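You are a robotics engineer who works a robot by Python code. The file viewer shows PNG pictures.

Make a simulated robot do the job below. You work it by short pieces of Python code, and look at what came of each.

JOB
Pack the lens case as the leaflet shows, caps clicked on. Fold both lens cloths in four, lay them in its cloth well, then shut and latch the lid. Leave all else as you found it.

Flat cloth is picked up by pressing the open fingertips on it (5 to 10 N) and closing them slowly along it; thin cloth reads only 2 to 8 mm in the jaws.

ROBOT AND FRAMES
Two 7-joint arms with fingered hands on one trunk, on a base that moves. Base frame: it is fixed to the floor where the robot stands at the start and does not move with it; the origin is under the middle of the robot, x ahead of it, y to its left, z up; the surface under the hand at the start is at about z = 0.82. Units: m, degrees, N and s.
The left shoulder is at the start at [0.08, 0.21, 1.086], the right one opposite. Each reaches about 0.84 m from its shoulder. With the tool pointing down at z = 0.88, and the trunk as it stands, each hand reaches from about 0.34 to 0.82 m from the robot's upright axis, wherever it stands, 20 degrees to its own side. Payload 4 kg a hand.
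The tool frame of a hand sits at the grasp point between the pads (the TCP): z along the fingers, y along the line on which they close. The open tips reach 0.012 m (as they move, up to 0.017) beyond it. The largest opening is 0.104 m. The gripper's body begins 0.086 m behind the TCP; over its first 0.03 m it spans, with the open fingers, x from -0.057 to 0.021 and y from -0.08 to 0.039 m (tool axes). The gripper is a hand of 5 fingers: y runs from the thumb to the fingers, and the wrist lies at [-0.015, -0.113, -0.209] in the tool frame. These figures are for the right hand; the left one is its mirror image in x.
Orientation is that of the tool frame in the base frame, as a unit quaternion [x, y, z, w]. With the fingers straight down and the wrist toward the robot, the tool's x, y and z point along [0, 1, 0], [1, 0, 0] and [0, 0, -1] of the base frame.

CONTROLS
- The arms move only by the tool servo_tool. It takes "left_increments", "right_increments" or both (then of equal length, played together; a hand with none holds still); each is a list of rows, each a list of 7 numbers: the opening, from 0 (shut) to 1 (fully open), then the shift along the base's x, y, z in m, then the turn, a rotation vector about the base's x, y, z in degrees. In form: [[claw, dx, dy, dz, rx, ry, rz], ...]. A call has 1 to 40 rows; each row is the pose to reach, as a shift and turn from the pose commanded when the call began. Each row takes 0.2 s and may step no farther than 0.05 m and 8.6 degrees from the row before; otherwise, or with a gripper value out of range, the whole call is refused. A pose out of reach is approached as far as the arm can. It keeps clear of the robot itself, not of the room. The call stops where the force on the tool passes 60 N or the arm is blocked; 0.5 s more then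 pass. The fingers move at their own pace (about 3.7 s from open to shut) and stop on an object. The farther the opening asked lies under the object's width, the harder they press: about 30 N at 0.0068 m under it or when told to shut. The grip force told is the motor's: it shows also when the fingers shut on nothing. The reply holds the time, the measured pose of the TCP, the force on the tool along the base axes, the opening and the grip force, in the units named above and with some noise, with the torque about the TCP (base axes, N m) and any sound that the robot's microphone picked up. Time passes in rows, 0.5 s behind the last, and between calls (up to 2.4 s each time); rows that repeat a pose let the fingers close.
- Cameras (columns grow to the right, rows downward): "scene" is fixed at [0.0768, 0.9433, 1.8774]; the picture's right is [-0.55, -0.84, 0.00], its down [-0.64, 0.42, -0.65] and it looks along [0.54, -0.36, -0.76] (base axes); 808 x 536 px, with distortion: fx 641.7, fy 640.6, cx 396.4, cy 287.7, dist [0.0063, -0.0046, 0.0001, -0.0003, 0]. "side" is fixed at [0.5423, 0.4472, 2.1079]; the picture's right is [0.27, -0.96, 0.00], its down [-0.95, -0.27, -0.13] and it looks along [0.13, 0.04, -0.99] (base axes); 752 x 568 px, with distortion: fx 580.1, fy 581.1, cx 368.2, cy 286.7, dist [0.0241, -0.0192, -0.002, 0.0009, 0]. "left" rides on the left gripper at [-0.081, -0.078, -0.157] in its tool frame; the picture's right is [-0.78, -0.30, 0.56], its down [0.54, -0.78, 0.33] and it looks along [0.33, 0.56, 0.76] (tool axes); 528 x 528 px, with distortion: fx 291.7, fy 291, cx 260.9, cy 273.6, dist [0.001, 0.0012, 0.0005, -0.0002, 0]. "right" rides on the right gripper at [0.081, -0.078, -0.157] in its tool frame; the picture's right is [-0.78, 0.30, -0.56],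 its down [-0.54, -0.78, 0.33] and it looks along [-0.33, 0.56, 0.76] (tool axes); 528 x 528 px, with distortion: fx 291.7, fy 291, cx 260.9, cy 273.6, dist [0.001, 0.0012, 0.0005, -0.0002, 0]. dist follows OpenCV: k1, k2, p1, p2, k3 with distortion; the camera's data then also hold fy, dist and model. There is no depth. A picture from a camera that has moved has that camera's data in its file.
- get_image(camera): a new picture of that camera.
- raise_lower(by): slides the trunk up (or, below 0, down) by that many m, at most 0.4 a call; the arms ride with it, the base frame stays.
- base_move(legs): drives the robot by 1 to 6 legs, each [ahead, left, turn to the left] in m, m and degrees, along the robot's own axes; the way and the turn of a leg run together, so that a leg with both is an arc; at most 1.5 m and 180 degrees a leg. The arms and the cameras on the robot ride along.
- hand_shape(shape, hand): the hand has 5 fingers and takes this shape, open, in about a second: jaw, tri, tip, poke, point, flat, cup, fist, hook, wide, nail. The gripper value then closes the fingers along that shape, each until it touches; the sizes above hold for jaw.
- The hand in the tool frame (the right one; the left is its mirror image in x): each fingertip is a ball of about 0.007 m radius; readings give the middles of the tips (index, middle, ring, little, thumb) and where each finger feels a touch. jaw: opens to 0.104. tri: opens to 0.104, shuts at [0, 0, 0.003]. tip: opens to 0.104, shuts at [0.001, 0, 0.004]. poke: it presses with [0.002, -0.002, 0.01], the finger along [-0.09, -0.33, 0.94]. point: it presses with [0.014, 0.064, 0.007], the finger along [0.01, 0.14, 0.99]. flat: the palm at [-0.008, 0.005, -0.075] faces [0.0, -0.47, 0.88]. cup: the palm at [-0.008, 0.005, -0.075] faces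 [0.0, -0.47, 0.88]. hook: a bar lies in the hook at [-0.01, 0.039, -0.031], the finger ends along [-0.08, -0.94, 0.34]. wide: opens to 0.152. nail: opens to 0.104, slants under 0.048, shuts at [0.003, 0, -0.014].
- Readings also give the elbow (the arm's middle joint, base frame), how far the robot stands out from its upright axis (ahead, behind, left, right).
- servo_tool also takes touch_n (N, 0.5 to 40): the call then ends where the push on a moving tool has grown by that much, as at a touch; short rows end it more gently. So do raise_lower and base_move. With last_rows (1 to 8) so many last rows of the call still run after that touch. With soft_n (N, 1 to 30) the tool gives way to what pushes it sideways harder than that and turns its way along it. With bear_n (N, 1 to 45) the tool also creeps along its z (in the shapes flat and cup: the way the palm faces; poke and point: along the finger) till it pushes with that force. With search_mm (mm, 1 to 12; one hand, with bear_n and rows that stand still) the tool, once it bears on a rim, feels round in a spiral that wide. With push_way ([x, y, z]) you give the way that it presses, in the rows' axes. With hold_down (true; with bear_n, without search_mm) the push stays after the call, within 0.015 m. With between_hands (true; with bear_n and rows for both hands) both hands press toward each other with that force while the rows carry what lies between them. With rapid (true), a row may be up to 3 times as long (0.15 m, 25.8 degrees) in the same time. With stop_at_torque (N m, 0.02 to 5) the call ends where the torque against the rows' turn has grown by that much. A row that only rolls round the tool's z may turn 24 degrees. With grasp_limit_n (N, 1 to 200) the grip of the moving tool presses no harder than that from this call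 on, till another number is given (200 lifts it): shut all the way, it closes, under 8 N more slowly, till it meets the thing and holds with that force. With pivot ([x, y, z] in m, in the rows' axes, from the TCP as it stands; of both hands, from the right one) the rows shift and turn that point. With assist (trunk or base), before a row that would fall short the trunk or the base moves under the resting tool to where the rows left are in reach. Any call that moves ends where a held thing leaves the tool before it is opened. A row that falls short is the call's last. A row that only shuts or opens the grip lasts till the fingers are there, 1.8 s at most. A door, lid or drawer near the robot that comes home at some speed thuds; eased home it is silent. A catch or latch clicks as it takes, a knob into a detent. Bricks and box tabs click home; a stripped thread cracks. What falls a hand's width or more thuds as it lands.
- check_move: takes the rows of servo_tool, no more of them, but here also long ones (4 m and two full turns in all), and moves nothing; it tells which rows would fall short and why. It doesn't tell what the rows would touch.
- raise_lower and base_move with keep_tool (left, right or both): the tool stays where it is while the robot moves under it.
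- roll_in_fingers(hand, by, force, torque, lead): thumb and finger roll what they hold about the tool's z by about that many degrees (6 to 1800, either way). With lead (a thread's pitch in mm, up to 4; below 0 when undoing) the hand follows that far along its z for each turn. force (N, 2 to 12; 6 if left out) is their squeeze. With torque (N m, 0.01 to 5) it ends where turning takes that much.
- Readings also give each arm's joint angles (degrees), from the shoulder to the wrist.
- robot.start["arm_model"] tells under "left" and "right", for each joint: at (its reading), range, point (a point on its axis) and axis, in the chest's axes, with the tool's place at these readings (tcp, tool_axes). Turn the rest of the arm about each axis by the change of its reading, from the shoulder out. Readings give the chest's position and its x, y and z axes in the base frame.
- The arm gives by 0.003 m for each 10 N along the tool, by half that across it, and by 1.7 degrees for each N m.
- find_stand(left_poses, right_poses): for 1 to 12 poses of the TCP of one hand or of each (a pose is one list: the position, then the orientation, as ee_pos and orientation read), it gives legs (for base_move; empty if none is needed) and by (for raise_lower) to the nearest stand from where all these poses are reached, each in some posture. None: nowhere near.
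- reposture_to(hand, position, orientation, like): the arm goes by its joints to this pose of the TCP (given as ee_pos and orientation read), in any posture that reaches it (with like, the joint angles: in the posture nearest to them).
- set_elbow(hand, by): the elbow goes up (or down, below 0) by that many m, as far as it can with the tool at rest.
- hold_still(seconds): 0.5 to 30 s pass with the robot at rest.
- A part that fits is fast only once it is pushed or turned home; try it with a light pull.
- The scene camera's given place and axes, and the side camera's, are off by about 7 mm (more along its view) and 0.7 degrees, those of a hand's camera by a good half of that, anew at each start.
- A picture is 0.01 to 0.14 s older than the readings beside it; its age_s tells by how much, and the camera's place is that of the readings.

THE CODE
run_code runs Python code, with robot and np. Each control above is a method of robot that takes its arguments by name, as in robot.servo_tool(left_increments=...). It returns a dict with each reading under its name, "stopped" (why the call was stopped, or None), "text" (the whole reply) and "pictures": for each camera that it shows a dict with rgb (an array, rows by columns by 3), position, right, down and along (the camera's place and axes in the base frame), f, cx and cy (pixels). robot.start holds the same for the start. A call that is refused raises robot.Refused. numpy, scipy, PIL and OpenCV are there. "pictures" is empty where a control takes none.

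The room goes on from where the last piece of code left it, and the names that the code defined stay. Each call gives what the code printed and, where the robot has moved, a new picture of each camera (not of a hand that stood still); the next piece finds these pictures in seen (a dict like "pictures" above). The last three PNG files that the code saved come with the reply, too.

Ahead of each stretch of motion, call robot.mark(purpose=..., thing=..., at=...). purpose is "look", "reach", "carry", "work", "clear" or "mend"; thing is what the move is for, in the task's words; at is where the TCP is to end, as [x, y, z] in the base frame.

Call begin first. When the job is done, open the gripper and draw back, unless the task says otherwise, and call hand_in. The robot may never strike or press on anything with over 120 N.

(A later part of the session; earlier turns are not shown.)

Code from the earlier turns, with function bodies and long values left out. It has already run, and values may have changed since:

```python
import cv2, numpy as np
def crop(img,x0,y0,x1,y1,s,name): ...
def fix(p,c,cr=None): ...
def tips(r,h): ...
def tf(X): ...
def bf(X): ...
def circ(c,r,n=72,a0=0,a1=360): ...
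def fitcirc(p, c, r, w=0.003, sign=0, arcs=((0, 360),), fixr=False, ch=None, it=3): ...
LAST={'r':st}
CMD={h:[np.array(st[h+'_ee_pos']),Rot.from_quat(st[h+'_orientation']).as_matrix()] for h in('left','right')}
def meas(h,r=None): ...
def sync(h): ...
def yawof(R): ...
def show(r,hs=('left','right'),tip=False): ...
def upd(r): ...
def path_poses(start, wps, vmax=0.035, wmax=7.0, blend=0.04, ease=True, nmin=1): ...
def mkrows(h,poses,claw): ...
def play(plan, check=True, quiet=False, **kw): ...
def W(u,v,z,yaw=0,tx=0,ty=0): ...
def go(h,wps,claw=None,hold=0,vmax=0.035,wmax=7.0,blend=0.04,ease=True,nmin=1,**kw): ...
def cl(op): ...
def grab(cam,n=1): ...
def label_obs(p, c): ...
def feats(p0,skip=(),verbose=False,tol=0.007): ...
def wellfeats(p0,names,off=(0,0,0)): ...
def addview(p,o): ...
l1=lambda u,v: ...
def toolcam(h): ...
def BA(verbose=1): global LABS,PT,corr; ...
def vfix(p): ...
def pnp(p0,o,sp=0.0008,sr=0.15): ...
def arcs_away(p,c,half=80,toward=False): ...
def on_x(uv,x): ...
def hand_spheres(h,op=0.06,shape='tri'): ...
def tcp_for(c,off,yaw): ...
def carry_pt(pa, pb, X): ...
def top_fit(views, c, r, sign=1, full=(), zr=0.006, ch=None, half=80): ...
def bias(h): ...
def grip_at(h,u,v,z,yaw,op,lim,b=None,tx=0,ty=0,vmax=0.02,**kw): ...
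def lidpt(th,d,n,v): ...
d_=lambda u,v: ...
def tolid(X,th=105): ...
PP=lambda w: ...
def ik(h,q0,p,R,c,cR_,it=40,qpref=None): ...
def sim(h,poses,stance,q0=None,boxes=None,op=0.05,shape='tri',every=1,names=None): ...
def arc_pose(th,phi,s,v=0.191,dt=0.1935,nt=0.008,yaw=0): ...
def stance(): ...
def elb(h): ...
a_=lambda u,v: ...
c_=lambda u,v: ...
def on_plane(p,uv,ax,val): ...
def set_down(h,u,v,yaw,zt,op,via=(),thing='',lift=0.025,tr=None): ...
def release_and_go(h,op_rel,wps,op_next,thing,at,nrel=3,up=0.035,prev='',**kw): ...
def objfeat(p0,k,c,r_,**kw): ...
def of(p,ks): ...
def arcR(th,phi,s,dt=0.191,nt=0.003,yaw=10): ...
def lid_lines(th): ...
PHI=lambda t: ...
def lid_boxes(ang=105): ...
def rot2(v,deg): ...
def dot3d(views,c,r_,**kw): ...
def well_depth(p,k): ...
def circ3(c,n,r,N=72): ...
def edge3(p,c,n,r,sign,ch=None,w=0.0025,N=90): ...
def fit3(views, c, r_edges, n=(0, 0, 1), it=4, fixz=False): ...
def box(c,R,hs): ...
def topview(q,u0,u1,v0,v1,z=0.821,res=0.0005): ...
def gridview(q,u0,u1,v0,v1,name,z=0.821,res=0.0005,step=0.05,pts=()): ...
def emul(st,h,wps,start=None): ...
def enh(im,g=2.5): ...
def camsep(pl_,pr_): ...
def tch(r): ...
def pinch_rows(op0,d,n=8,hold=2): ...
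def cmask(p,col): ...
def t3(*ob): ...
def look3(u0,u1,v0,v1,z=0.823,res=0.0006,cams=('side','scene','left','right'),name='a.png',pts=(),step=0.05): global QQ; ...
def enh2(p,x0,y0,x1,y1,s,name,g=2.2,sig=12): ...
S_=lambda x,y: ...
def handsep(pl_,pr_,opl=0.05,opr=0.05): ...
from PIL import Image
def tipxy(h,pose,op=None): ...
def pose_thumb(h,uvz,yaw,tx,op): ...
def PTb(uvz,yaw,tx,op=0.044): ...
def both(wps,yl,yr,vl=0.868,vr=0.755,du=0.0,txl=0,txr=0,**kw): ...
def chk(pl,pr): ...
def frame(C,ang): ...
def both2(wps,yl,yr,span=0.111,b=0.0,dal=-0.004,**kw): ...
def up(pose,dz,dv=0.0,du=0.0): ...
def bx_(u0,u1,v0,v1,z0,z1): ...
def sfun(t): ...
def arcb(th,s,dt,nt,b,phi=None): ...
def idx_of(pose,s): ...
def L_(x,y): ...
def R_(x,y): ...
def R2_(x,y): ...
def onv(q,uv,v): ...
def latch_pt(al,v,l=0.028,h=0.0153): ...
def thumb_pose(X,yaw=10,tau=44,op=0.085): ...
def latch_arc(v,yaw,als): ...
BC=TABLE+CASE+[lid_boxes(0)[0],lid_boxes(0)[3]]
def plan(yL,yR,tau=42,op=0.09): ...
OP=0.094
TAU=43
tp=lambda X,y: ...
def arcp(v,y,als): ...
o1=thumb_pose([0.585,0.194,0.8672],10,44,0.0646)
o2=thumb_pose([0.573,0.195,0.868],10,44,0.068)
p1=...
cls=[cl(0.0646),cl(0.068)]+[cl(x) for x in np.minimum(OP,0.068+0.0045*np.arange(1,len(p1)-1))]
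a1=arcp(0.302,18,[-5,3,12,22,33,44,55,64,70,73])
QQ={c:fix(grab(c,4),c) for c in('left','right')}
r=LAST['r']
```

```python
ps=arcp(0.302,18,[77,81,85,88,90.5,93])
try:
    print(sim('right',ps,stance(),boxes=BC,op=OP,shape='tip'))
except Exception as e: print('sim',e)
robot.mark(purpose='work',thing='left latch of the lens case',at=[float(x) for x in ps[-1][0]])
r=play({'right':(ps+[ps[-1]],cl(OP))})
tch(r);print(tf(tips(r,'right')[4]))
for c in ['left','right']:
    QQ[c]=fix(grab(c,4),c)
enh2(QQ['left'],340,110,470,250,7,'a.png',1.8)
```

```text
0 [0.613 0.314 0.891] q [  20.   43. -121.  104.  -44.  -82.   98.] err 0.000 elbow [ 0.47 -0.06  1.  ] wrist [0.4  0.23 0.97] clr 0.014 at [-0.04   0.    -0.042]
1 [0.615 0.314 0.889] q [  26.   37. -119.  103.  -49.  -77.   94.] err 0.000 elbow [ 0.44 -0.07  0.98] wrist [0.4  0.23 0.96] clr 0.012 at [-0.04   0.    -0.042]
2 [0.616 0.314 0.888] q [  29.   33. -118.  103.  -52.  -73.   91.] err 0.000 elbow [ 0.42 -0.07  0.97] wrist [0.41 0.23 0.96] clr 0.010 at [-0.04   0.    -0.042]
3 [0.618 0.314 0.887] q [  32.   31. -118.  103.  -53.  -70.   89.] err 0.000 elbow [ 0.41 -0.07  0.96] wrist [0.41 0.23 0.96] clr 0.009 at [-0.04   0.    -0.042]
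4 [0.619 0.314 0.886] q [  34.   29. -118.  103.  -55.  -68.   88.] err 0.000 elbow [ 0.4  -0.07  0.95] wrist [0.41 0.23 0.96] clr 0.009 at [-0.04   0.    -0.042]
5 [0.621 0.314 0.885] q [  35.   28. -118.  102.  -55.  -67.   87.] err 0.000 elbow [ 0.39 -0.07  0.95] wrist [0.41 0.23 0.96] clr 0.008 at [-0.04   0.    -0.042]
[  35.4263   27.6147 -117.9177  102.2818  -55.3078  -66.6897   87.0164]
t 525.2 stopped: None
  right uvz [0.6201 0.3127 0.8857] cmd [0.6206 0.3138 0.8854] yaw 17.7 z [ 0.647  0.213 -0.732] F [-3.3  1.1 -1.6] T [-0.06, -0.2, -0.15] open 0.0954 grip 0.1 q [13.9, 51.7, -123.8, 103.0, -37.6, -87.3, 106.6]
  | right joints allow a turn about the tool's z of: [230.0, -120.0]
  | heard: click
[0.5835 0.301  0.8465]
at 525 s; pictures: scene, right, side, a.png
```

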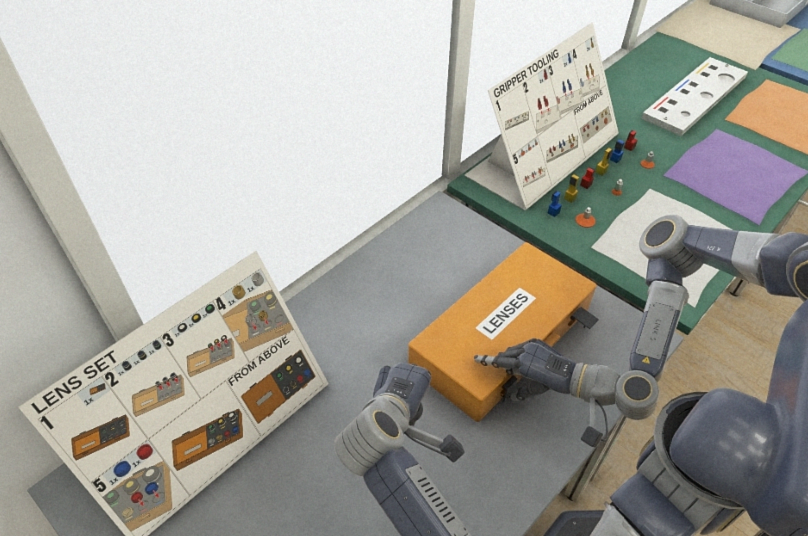

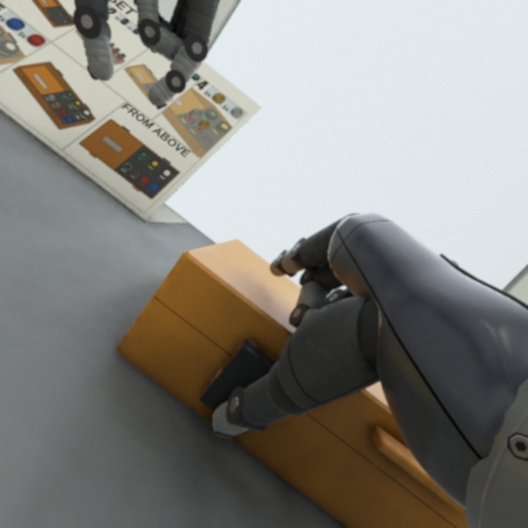

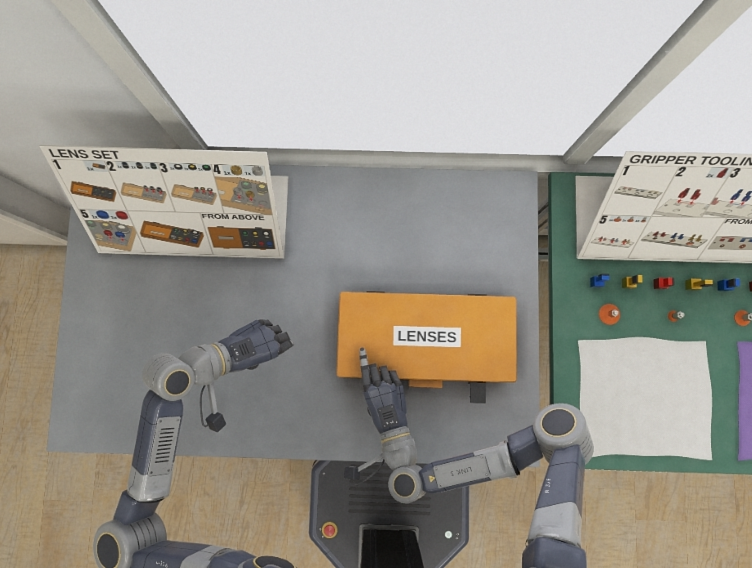

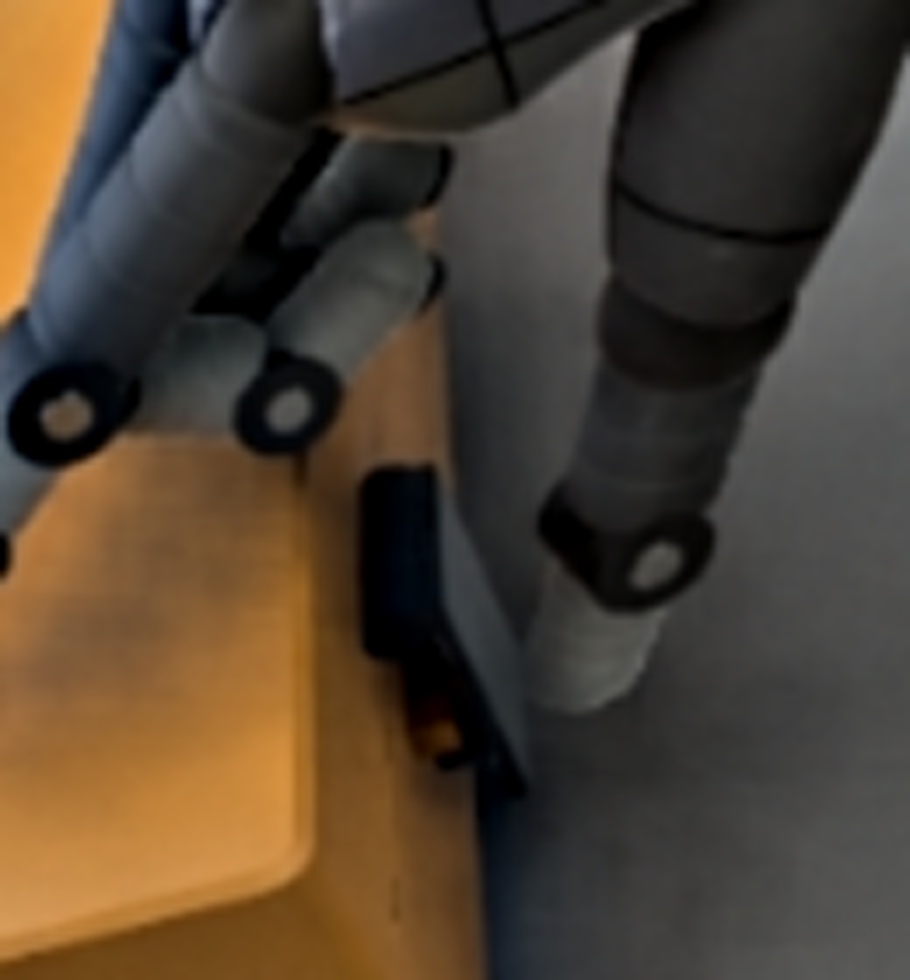

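```python
q=QQ['left']
A=onv(q,(340+442/7,110+632/7),0.318);B=onv(q,(340+526/7,110+788/7),0.318)
print(A,B,np.degrees(np.arctan2(A[2]-B[2],A[0]-B[0])),np.linalg.norm(A-B))
crop(QQ['right'],180,310,300,450,7,'b.png') if False else enh2(QQ['right'],180,310,300,450,7,'b.png',1.5)
wps=[tp([0.562,0.295,0.856],18),tp([0.548,0.19,0.895],25),tp([0.566,0.083,0.904],32)]
ps=path_poses(CMD['right'],wps,0.035,7.0,0.03,True,1)
ps2=arcp(0.081,32,[-5,3,12,22,33,44,55,64,73,80,86,90,93])
print(len(ps))
allp=ps+ps2
sim('right',allp,stance(),boxes=BC,op=OP,shape='tip')
c=robot.check_move(right_increments=mkrows('right',allp,cl(OP)));print(c['text'])
for p in allp: print(tf(p[0]+p[1]@np.array([0,-(OP/2+0.008),0.003])))
print(BC)
```

```text
[0.5921 0.318  0.8723] [0.5906 0.318  0.8362] 87.6728494862153 0.036071753607832296
9
0 [0.61  0.309 0.891] q [  21.   43. -122.  105.  -45.  -82.   98.] err 0.000 elbow [ 0.47 -0.06  1.  ] wrist [0.4  0.23 0.97] clr 0.014 at [-0.04   0.    -0.042]
1 [0.596 0.29  0.902] q [  32.   41. -127.  111.  -49.  -79.   94.] err 0.000 elbow [ 0.45 -0.09  0.99] wrist [0.39 0.2  0.98] clr 0.030 at [-0.04   0.    -0.042]
2 [0.591 0.262 0.913] q [  42.   45. -134.  117.  -50.  -76.   95.] err 0.000 elbow [ 0.44 -0.13  1.01] wrist [0.39 0.17 0.99] clr 0.031 at [ 0.    -0.055  0.003]
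3 [0.587 0.234 0.924] q [  49.   51. -140.  122.  -52.  -72.   97.] err 0.000 elbow [ 0.43 -0.16  1.03] wrist [0.39 0.13 1.  ] clr 0.027 at [ 0.    -0.055  0.003]
4 [0.584 0.206 0.933] q [  57.   58. -144.  126.  -54.  -66.  101.] err 0.000 elbow [ 0.41 -0.2   1.06] wrist [0.39 0.1  1.01] clr 0.030 at [ 0.    -0.055  0.003]
5 [0.587 0.176 0.937] q [  67.   64. -146.  127.  -58.  -57.  106.] err 0.000 elbow [ 0.38 -0.23  1.09] wrist [0.39 0.06 1.01] clr 0.027 at [ 0.    -0.055  0.003]
6 [0.592 0.146 0.94 ] q [  76.   69. -146.  127.  -64.  -45.  113.] err 0.000 elbow [ 0.34 -0.25  1.12] wrist [0.4  0.02 1.02] clr 0.035 at [ 0.    -0.055  0.003]
7 [0.596 0.116 0.943] q [  85.   73. -143.  126.  -74.  -33.  124.] err 0.000 elbow [ 0.29 -0.26  1.14] wrist [ 0.41 -0.01  1.02] clr 0.031 at [ 0.    -0.055  0.003]
8 [0.598 0.103 0.944] q [  89.   74. -142.  125.  -80.  -29.  131.] err 0.000 elbow [ 0.27 -0.26  1.14] wrist [ 0.41 -0.03  1.02] clr 0.029 at [ 0.    -0.055  0.003]
9 [0.605 0.101 0.934] q [  88.   73. -141.  123.  -83.  -28.  133.] err 0.000 elbow [ 0.27 -0.26  1.14] wrist [ 0.42 -0.03  1.01] clr 0.022 at [ 0.    -0.055  0.003]
10 [0.603 0.101 0.93 ] q [  89.   72. -142.  122.  -84.  -28.  133.] err 0.000 elbow [ 0.27 -0.26  1.13] wrist [ 0.42 -0.03  1.01] clr 0.024 at [ 0.    -0.055  0.003]
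11 [0.6   0.101 0.925] q [  88.   72. -143.  122.  -85.  -29.  134.] err 0.000 elbow [ 0.28 -0.26  1.13] wrist [ 0.42 -0.03  1.  ] clr 0.027 at [ 0.    -0.055  0.003]
12 [0.599 0.101 0.92 ] q [  88.   72. -144.  121.  -86.  -30.  135.] err 0.000 elbow [ 0.28 -0.26  1.13] wrist [ 0.42 -0.03  1.  ] clr 0.028 at [ 0.    -0.055  0.003]
13 [0.598 0.101 0.914] q [  87.   72. -145.  120.  -87.  -31.  136.] err 0.000 elbow [ 0.28 -0.26  1.13] wrist [ 0.42 -0.03  0.99] clr 0.028 at [ 0.    -0.055  0.003]
14 [0.599 0.101 0.907] q [  87.   71. -146.  119.  -88.  -32.  137.] err 0.000 elbow [ 0.29 -0.26  1.13] wrist [ 0.42 -0.03  0.98] clr 0.028 at [ 0.    -0.055  0.003]
15 [0.601 0.101 0.901] q [  86.   70. -146.  117.  -89.  -33.  138.] err 0.000 elbow [ 0.29 -0.26  1.13] wrist [ 0.42 -0.03  0.98] clr 0.024 at [-0.04   0.    -0.042]
16 [0.604 0.101 0.897] q [  86.   70. -146.  116.  -90.  -33.  138.] err 0.000 elbow [ 0.29 -0.26  1.12] wrist [ 0.42 -0.03  0.97] clr 0.019 at [-0.04   0.    -0.042]
17 [0.607 0.101 0.893] q [  85.   69. -146.  115.  -90.  -33.  139.] err 0.000 elbow [ 0.29 -0.26  1.12] wrist [ 0.42 -0.03  0.97] clr 0.015 at [-0.04   0.    -0.042]
18 [0.61  0.101 0.89 ] q [  85.   69. -145.  114.  -90.  -32.  139.] err 0.000 elbow [ 0.29 -0.26  1.12] wrist [ 0.43 -0.03  0.97] clr 0.012 at [-0.04   0.    -0.042]
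19 [0.613 0.101 0.887] q [  84.   68. -145.  114.  -91.  -32.  140.] err 0.000 elbow [ 0.3  -0.25  1.11] wrist [ 0.43 -0.03  0.96] clr 0.010 at [-0.04   0.    -0.042]
20 [0.615 0.101 0.886] q [  84.   68. -145.  113.  -91.  -32.  140.] err 0.000 elbow [ 0.3  -0.25  1.11] wrist [ 0.43 -0.03  0.96] clr 0.009 at [-0.025  0.    -0.042]
21 [0.617 0.101 0.885] q [  84.   68. -144.  113.  -91.  -32.  140.] err 0.000 elbow [ 0.3  -0.25  1.11] wrist [ 0.43 -0.03  0.96] clr 0.008 at [-0.025  0.    -0.042]
every row is in reach
right fingertips at the last pose, as now bent (base frame): [[0.602, 0.276, 0.918], [0.556, 0.216, 0.918], [0.562, 0.199, 0.921], [0.567, 0.186, 0.925], [0.547, 0.219, 0.846]]
[0.5737 0.2975 0.851 ]
[0.5598 0.2774 0.8624]
[0.5557 0.2483 0.8733]
[0.5518 0.2191 0.8842]
[0.5497 0.1895 0.8935]
[0.5532 0.1587 0.8976]
[0.5584 0.1276 0.9002]
[0.5637 0.0965 0.9029]
[0.566 0.083 0.904]
[0.5724 0.081  0.8941]
[0.5701 0.081  0.8904]
[0.568  0.081  0.8858]
[0.5666 0.081  0.8803]
[0.5661 0.081  0.874 ]
[0.5669 0.081  0.8677]
[0.5689 0.081  0.8617]
[0.5715 0.081  0.857 ]
[0.5748 0.081  0.8528]
[0.5778 0.081  0.8499]
[0.5807 0.081  0.8478]
[0.5827 0.081  0.8465]
[0.5843 0.081  0.8457]
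[(array([0.754, 0.   , 0.8  ]), array([[1., 0., 0.],
       [0., 1., 0.],
       [0., 0., 1.]]), array([0.33 , 1.   , 0.022])), (array([0.692 , 0.191 , 0.8425]), array([[1., 0., 0.],
       [0., 1., 0.],
       [0., 0., 1.]]), array([0.0895, 0.186 , 0.0227])), (array([0.6916, 0.191 , 0.8817]), array([[-1.,  0.,  0.],
       [ 0.,  1.,  0.],
       [ 0.,  0.,  1.]]), array([0.089 , 0.186 , 0.0165])), (array([0.5946, 0.191 , 0.8829]), array([[-1.,  0.,  0.],
       [ 0.,  1.,  0.],
       [ 0.,  0.,  1.]]), array([0.008, 0.035, 0.003]))]
at 525 s; pictures: scene, side, b.png
```

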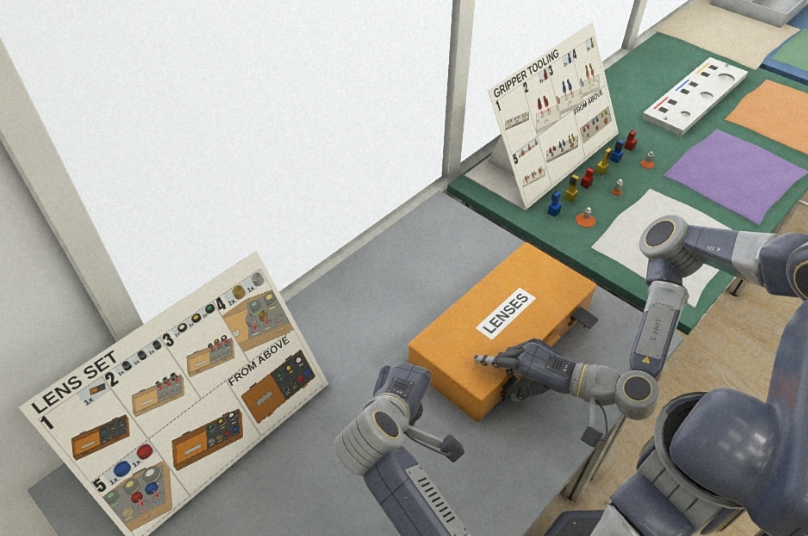

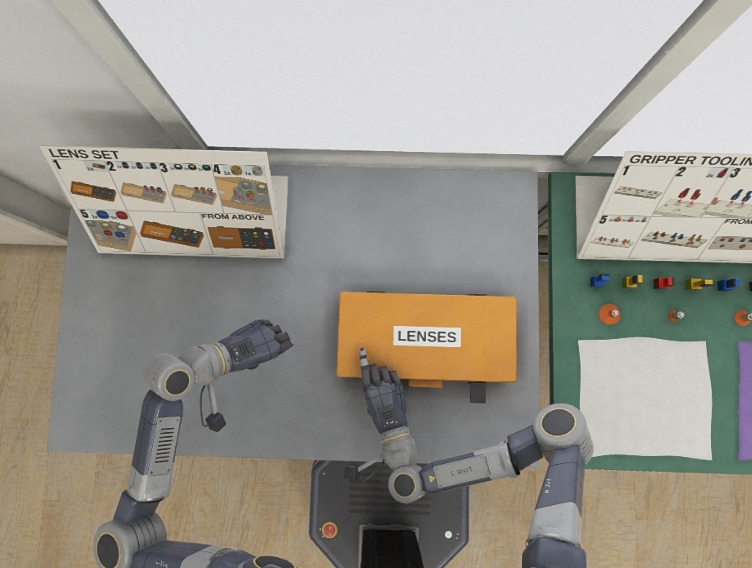

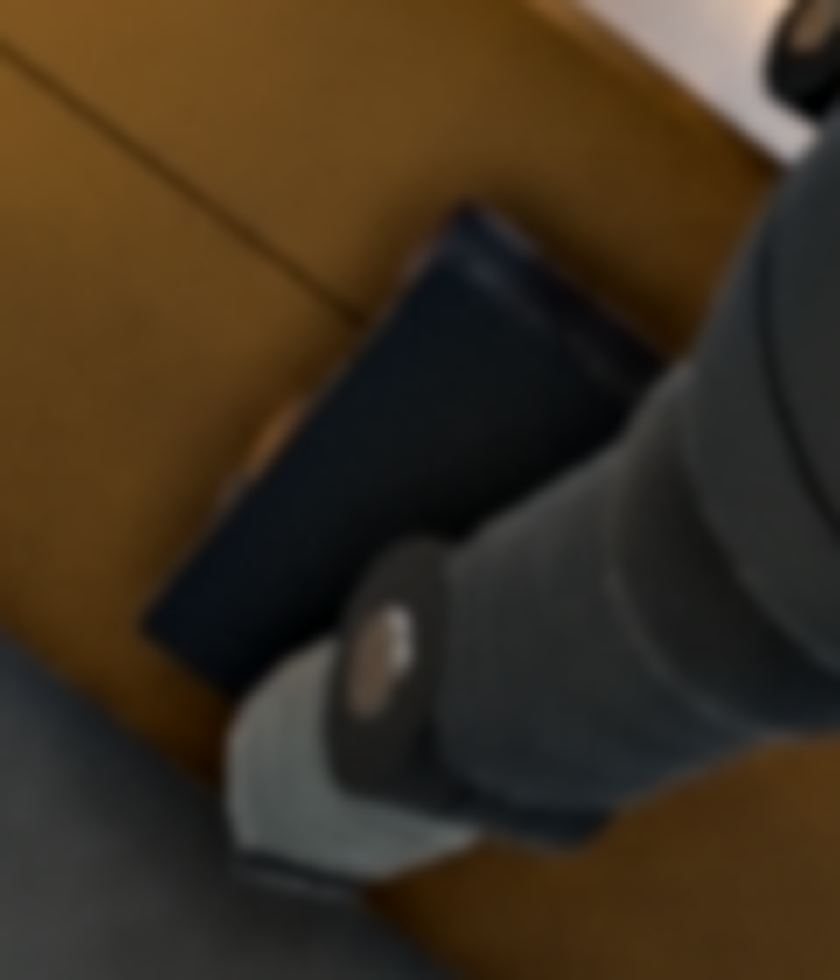

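```python
robot.mark(purpose='reach',thing='right latch of the lens case',at=[float(x) for x in ps2[0][0]])
r=play({'right':(ps+ps2[:1],cl(OP))})
tch(r);print(tf(tips(r,'right')[4]))
for c in ['left','right']:
    QQ[c]=fix(grab(c,4),c)
enh2(QQ['left'],340,70,470,250,6,'a.png',1.8)
Image.fromarray(QQ['right']['rgb']).resize((1056,1056),Image.BICUBIC).save('b.png')
```

```text
t 528.5 stopped: None
  right uvz [0.6045 0.1006 0.9339] cmd [0.6048 0.1012 0.9338] yaw 31.5 z [ 0.578  0.366 -0.729] F [-3.4  0.2 -2.2] T [0.15, -0.21, -0.15] open 0.0954 grip 0.1 q [82.9, 77.1, -144.1, 122.7, -81.8, -35.2, 135.9]
  | right joints allow a turn about the tool's z of: [170.0, -50.0]
[0.5719 0.0807 0.8946]
at 528 s; pictures: scene, right, side, a.png, b.png
```

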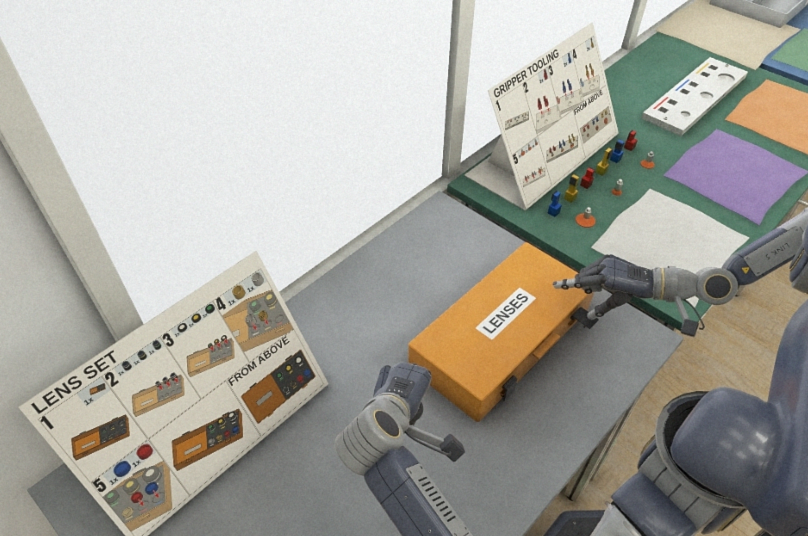

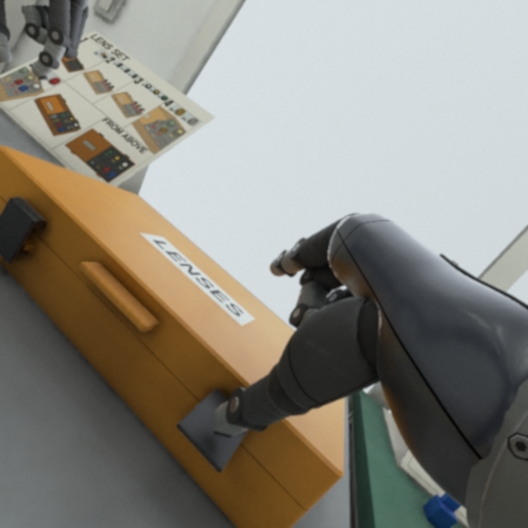

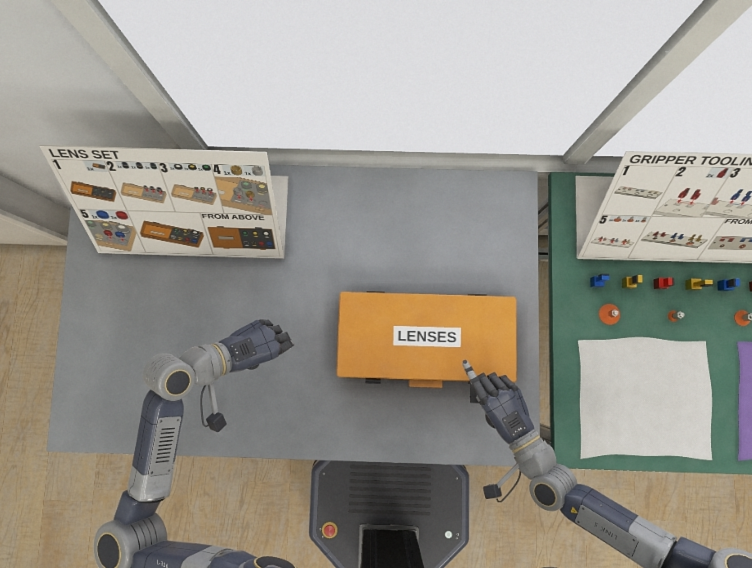

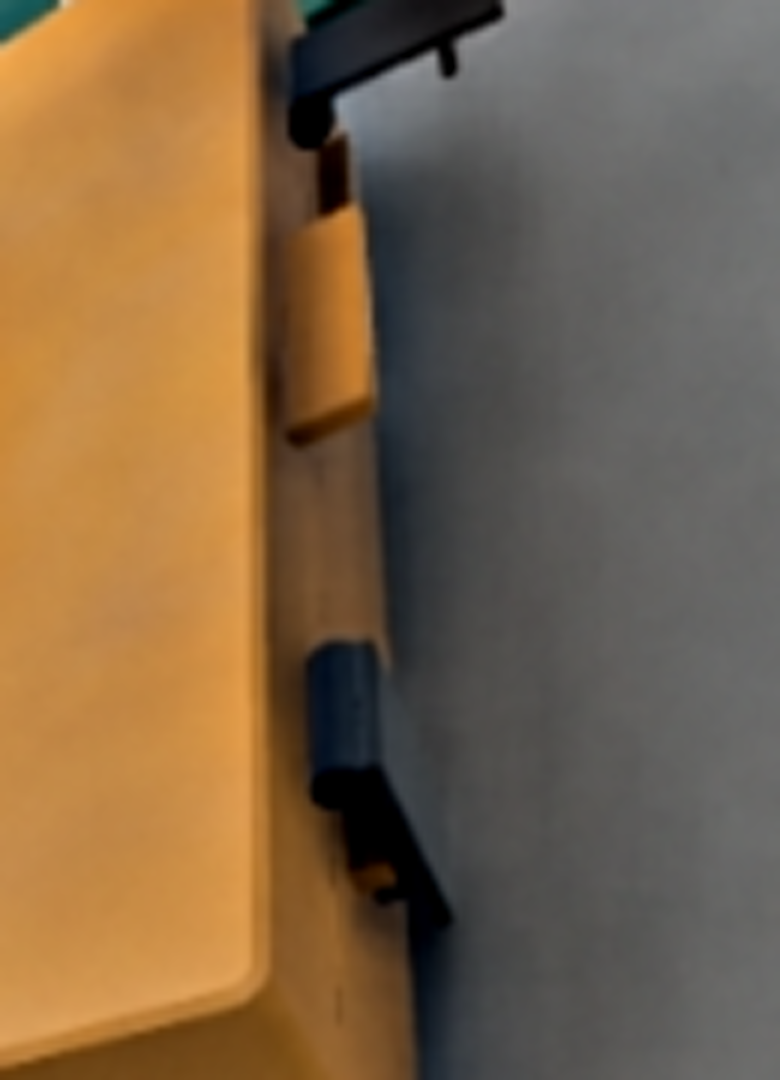

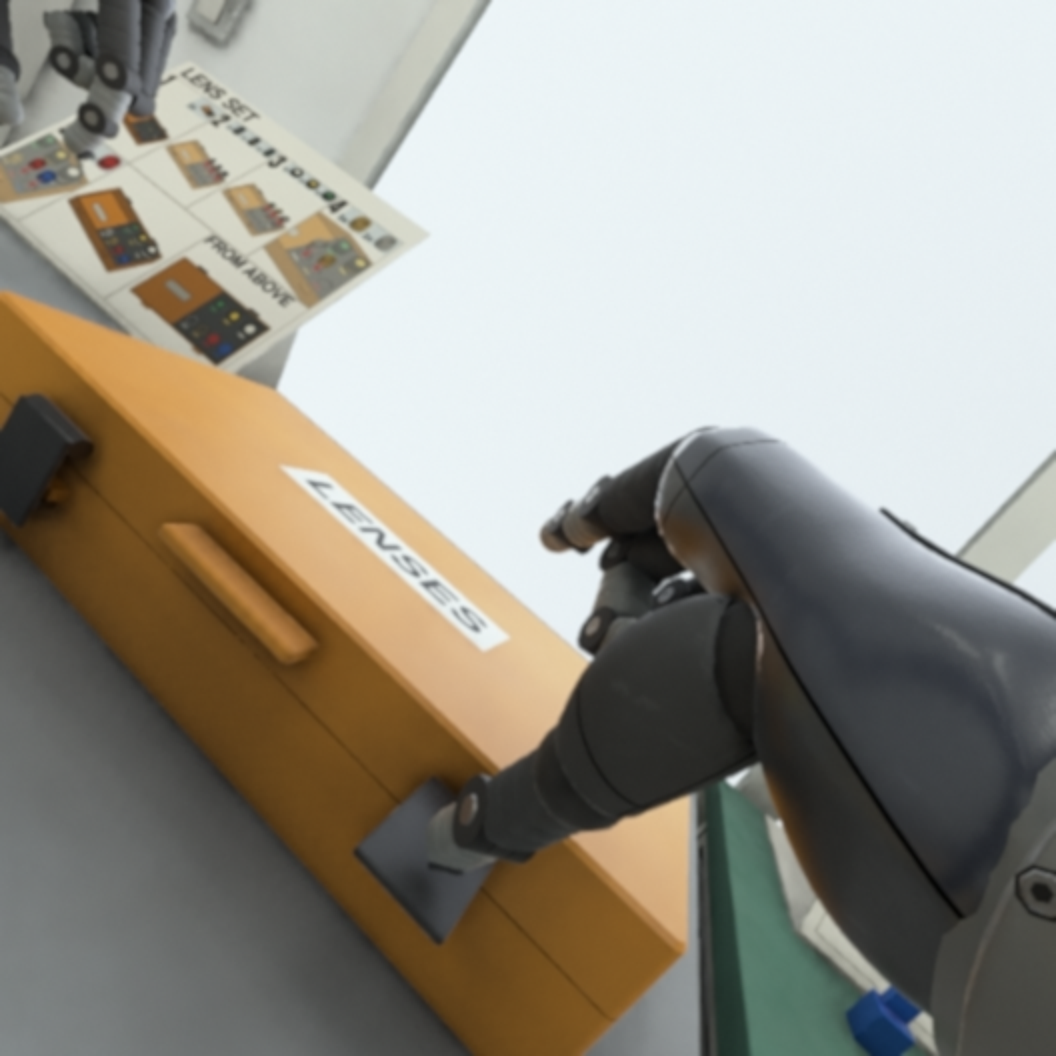

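```python
ps3=arcp(0.081,32,[3,12,22,33,44,55,64,72,78,83,87,90.5,93.5])
robot.mark(purpose='work',thing='right latch of the lens case',at=[float(x) for x in ps3[-1][0]])
r=play({'right':(ps3+[ps3[-1]],cl(OP))})
tch(r);print(tf(tips(r,'right')[4]))
for c in ['left','right']:
    QQ[c]=fix(grab(c,4),c)
enh2(QQ['left'],360,50,460,150,9,'a.png',1.8)
Image.fromarray(QQ['right']['rgb']).resize((1056,1056),Image.BICUBIC).save('b.png')
```

```text
t 531.4 stopped: None
  right uvz [0.6164 0.1007 0.8863] cmd [0.6169 0.1012 0.8853] yaw 31.5 z [ 0.578  0.366 -0.729] F [-4.1 -0.4 -2.7] T [0.26, -0.18, -0.13] open 0.0954 grip 0.1 q [82.3, 69.3, -145.3, 113.1, -90.0, -34.4, 140.8]
  | right joints allow a turn about the tool's z of: [20.0, -70.0]
  | heard: click
[0.5837 0.0807 0.847 ]
at 531 s; pictures: scene, right, side, a.png, b.png
```

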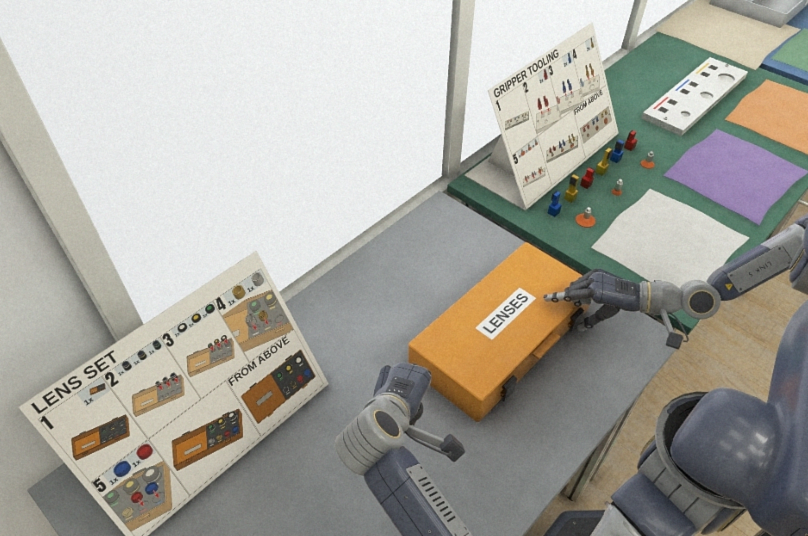

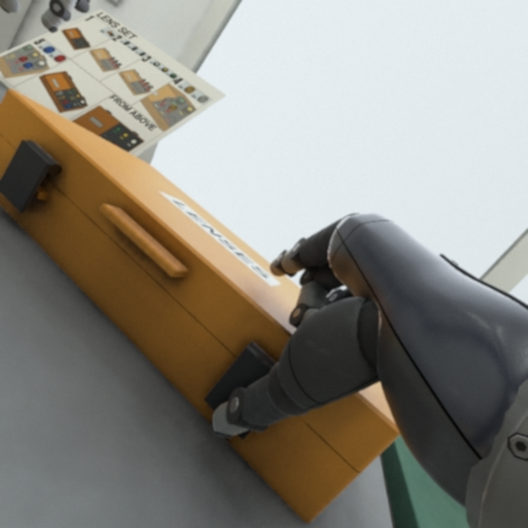

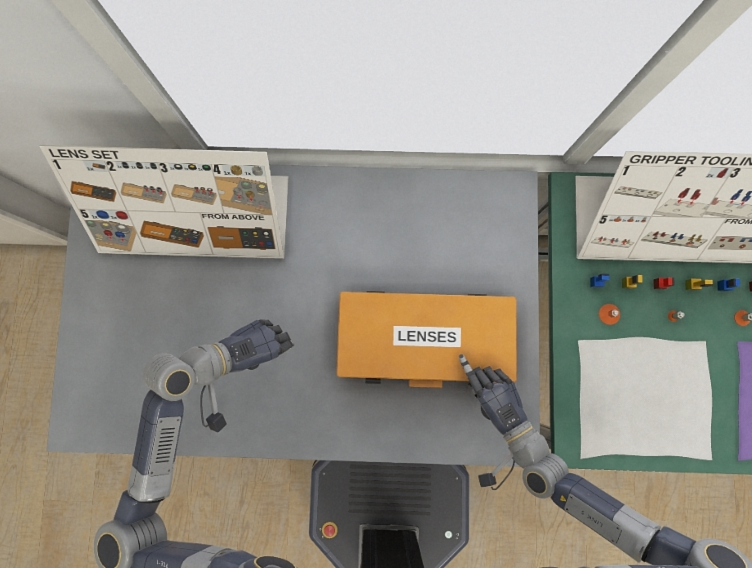

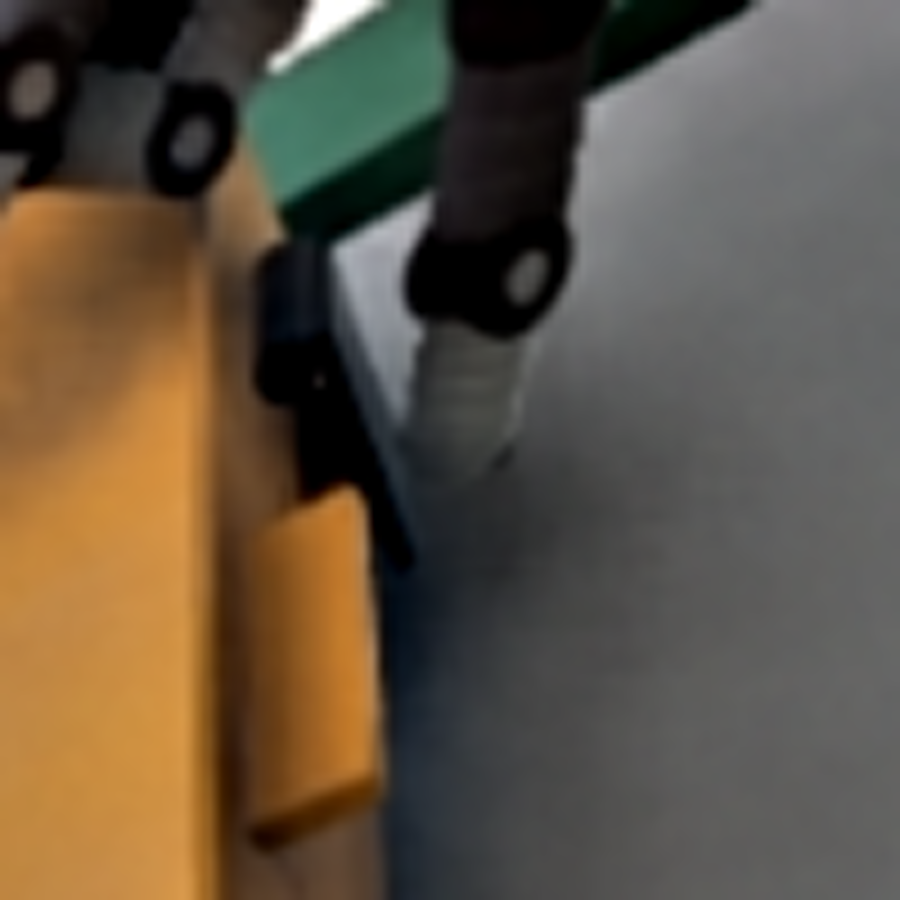

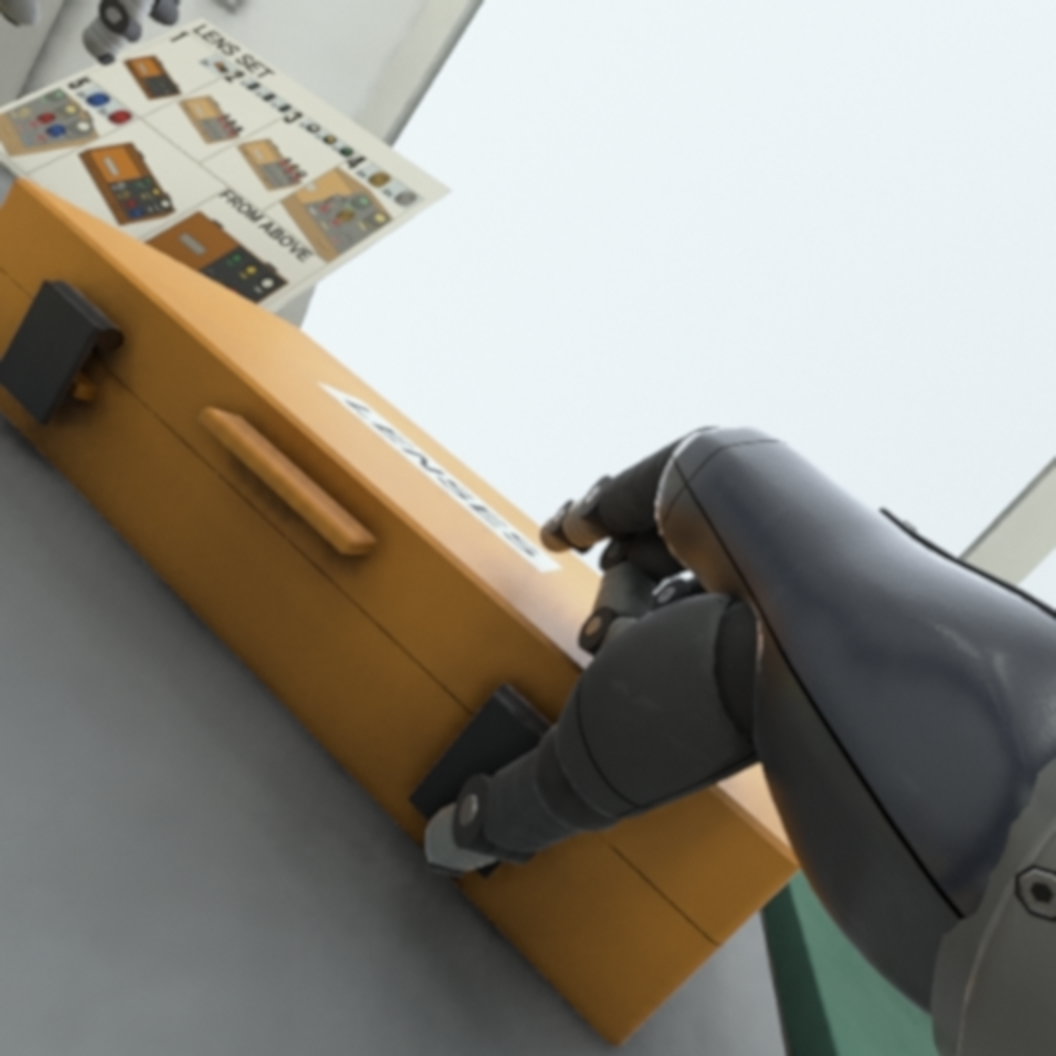

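```python
wr=[tp([0.566,0.072,0.860],33),tp([0.545,0.02,0.96],38)]
psR=path_poses(CMD['right'],wr,0.035,7.0,0.02,True,1)
wl=[up(CMD['left'],0.05,0.04,-0.05)]
psL=path_poses(CMD['left'],wl,0.02,7.0,0.02,True,len(psR))
print(len(psR),len(psL),tf(wl[0][0]))
sim('right',psR,stance(),boxes=BC,op=OP,shape='tip')
sim('left',psL,stance(),boxes=BC,op=0.104,shape='tip')
n=max(len(psR),len(psL))
pr=psR+[psR[-1]]*(n-len(psR));pl=psL+[psL[-1]]*(n-len(psL))
print(robot.check_move(right_increments=mkrows('right',pr,1.0),left_increments=mkrows('left',pl,1.0))['text'])
```

```text
6 6 [0.61 0.53 1.01]
0 [0.608 0.097 0.893] q [  84.   70. -146.  115.  -91.  -33.  141.] err 0.000 elbow [ 0.3  -0.26  1.12] wrist [ 0.43 -0.04  0.97] clr 0.015 at [-0.04   0.    -0.042]
1 [0.595 0.086 0.914] q [  86.   76. -146.  119.  -95.  -33.  146.] err 0.000 elbow [ 0.29 -0.27  1.16] wrist [ 0.42 -0.05  0.99] clr 0.031 at [ 0.    -0.055  0.003]
2 [0.589 0.074 0.939] q [  87.   84. -145.  122.  -97.  -34.  153.] err 0.000 elbow [ 0.28 -0.27  1.19] wrist [ 0.41 -0.07  1.01] clr 0.037 at [ 0.    -0.055  0.003]
3 [0.583 0.061 0.964] q [  87.   92. -145.  125. -101.  -36.  161.] err 0.000 elbow [ 0.28 -0.27  1.24] wrist [ 0.41 -0.08  1.04] clr 0.048 at [ 0.    -0.055  0.003]
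4 [0.578 0.049 0.989] q [  87.  101. -144.  127. -104.  -39.  170.] err 0.000 elbow [ 0.28 -0.26  1.28] wrist [ 0.41 -0.1   1.06] clr 0.067 at [ 0.    -0.055  0.003]
5 [0.575 0.044 1.   ] q [  86.  106. -146.  128. -104.  -43.  172.] err 0.001 elbow [ 0.29 -0.26  1.31] wrist [ 0.41 -0.11  1.08] clr 0.076 at [ 0.    -0.055  0.003]
0 [0.656 0.494 0.964] q [ 79.  60. -77.  93. 104. -74. -58.] err 0.000 elbow [0.32 0.71 1.06] wrist [0.6  0.65 1.14] clr 0.093 at [-0.001  0.059  0.004]
1 [0.645 0.502 0.975] q [ 80.  59. -74.  95. 103. -78. -57.] err 0.000 elbow [0.31 0.7  1.05] wrist [0.59 0.66 1.15] clr 0.106 at [-0.001  0.059  0.004]
2 [0.635 0.51  0.985] q [ 82.  59. -71.  96. 103. -81. -57.] err 0.000 elbow [0.3  0.7  1.05] wrist [0.58 0.66 1.16] clr 0.119 at [-0.001  0.059  0.004]
3 [0.625 0.518 0.995] q [ 83.  58. -69.  97. 104. -84. -56.] err 0.000 elbow [0.29 0.7  1.05] wrist [0.57 0.67 1.17] clr 0.133 at [-0.001  0.059  0.004]
4 [0.614 0.526 1.006] q [ 85.  59. -67.  98. 105. -86. -56.] err 0.000 elbow [0.29 0.7  1.05] wrist [0.56 0.68 1.18] clr 0.146 at [-0.001  0.059  0.004]
5 [0.61 0.53 1.01] q [ 85.  58. -66.  98. 105. -88. -56.] err 0.000 elbow [0.29 0.7  1.05] wrist [0.55 0.68 1.18] clr 0.151 at [-0.001  0.059  0.004]
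right hand would fall short: row 6 (row 6: the arm would meet the robot's body; short by 0.006 m and 0.0 degrees; another posture of the arm reaches the last pose; with assist the robot looks for a place from which the rows are in reach)
left fingertips at the last pose, as now bent (base frame): [[0.475, 0.646, 1.011], [0.461, 0.679, 1.055], [0.47, 0.693, 1.062], [0.477, 0.702, 1.068], [0.453, 0.674, 1.003]]
right fingertips at the last pose, as now bent (base frame): [[0.572, 0.213, 1.033], [0.533, 0.148, 1.032], [0.541, 0.132, 1.035], [0.547, 0.12, 1.04], [0.524, 0.151, 0.96]]
at 531 s; pictures: scene, side
```

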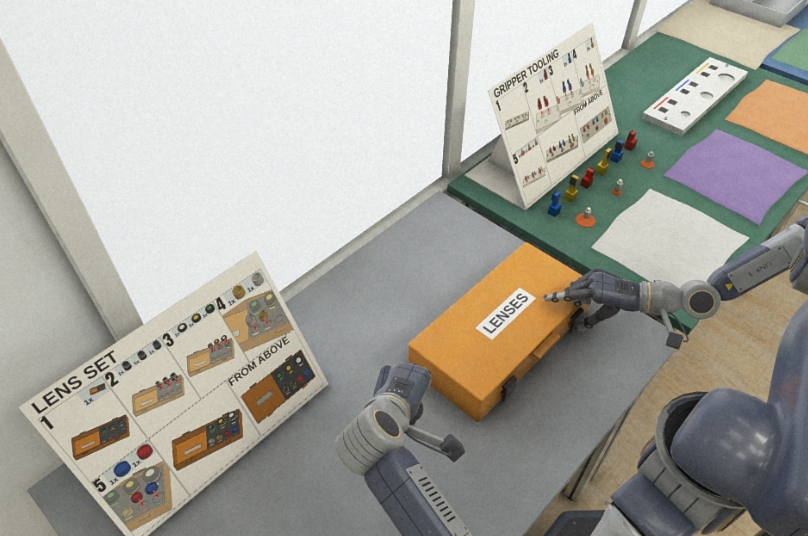

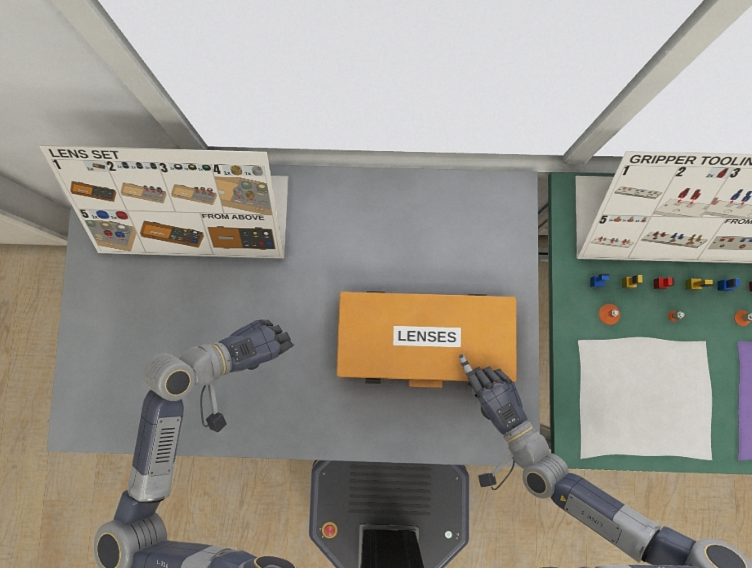

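```python
for X,y,tau in [([0.565,0.0,0.975],34,50),([0.56,-0.01,0.975],30,52),([0.57,0.0,0.98],32,55),([0.56,-0.02,0.98],25,50),([0.575,0.02,0.985],36,48)]:
    wr=[tp([0.566,0.074,0.860],32),thumb_pose(X,y,tau,OP)]
    p=path_poses(CMD['right'],wr,0.03,7.0,0.02,True,1)
    print(X,y,tau,len(p),robot.check_move(right_increments=mkrows('right',p,1.0))['text'].split('\n')[0])
```

```text
[0.565, 0.0, 0.975] 34 50 8 right hand would fall short: row 8 (row 8: joint 3, 7 at its end (1 is at the shoulder); short by 0.01 m and 1.0 degrees; another posture of the arm reaches the last pose; with assist the robot looks for a place from which the rows are in reach)
[0.56, -0.01, 0.975] 30 52 8 every row is in reach
[0.57, 0.0, 0.98] 32 55 8 every row is in reach
[0.56, -0.02, 0.98] 25 50 8 every row is in reach
[0.575, 0.02, 0.985] 36 48 7 right hand would fall short: row 7 (row 7: the arm would meet the robot's body; short by 0.011 m and 0.0 degrees; another posture of the arm reaches the last pose; with assist the robot looks for a place from which the rows are in reach)
at 531 s; pictures: scene, side
```

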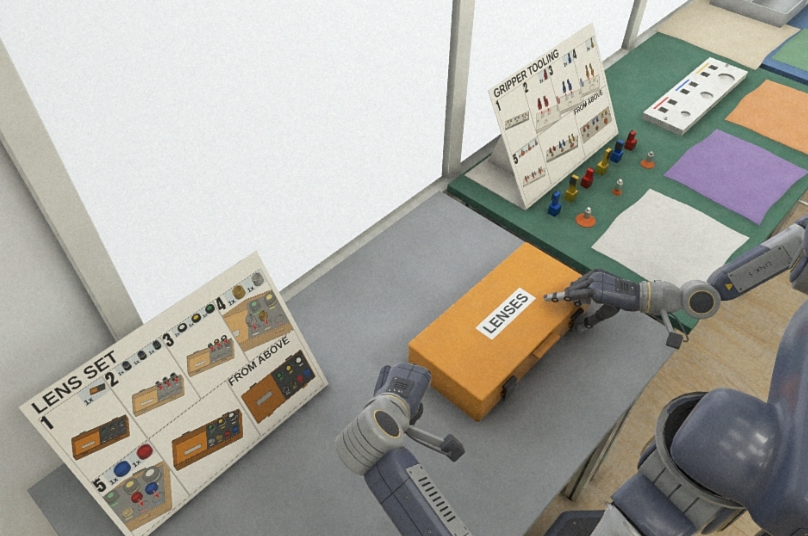

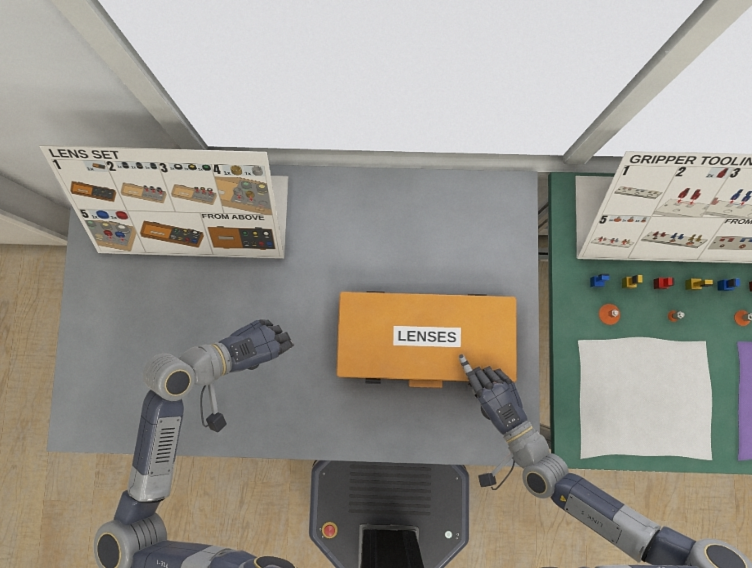

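```python
wr=[tp([0.566,0.074,0.860],32),thumb_pose([0.56,-0.02,0.98],25,50,OP)]
psR=path_poses(CMD['right'],wr,0.03,7.0,0.02,True,1)
psL=path_poses(CMD['left'],[up(CMD['left'],0.04,0.04,-0.03)],0.02,7.0,0.02,True,len(psR))
robot.mark(purpose='clear',thing='shut and latched lens case',at=[float(x) for x in psR[-1][0]])
r=play({'right':(psR,1.0),'left':(psL,1.0)})
for c in ['left','right','scene','side']:
    QQ[c]=fix(grab(c,4),c)
Image.fromarray(QQ['left']['rgb']).resize((1056,1056),Image.BICUBIC).save('a.png')
Image.fromarray(QQ['right']['rgb']).resize((1056,1056),Image.BICUBIC).save('b.png')
enh2(QQ['scene'],395,230,615,430,5,'c.png',1.4)
```

```text
t 533.4 stopped: None
  right uvz [ 0.5893 -0.0061  1.0248] cmd [ 0.59   -0.006   1.0241] yaw 24.9 z [ 0.695  0.324 -0.641] F [-3.   1.8 -2.2] T [0.15, -0.09, -0.46] open 0.1018 grip 0.1 q [99.5, 101.3, -141.9, 128.0, -103.7, -44.8, 170.3]
  left uvz [0.6295 0.5291 1.0006] cmd [0.63 0.53 1.  ] yaw -64.8 z [ 0.109 -0.236 -0.966] F [-0.4  1.2  1.1] T [-0.01, -0.23, -0.16] open 0.0988 grip 0.1 q [85.0, 65.5, -74.4, 95.5, 110.7, -78.9, -58.7]
  | left joints allow a turn about the tool's z of: [130.0, -190.0]
  | right joints allow a turn about the tool's z of: [50.0, 0.0]
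at 533 s; pictures: scene, right, left, side, a.png, b.png, c.png
```

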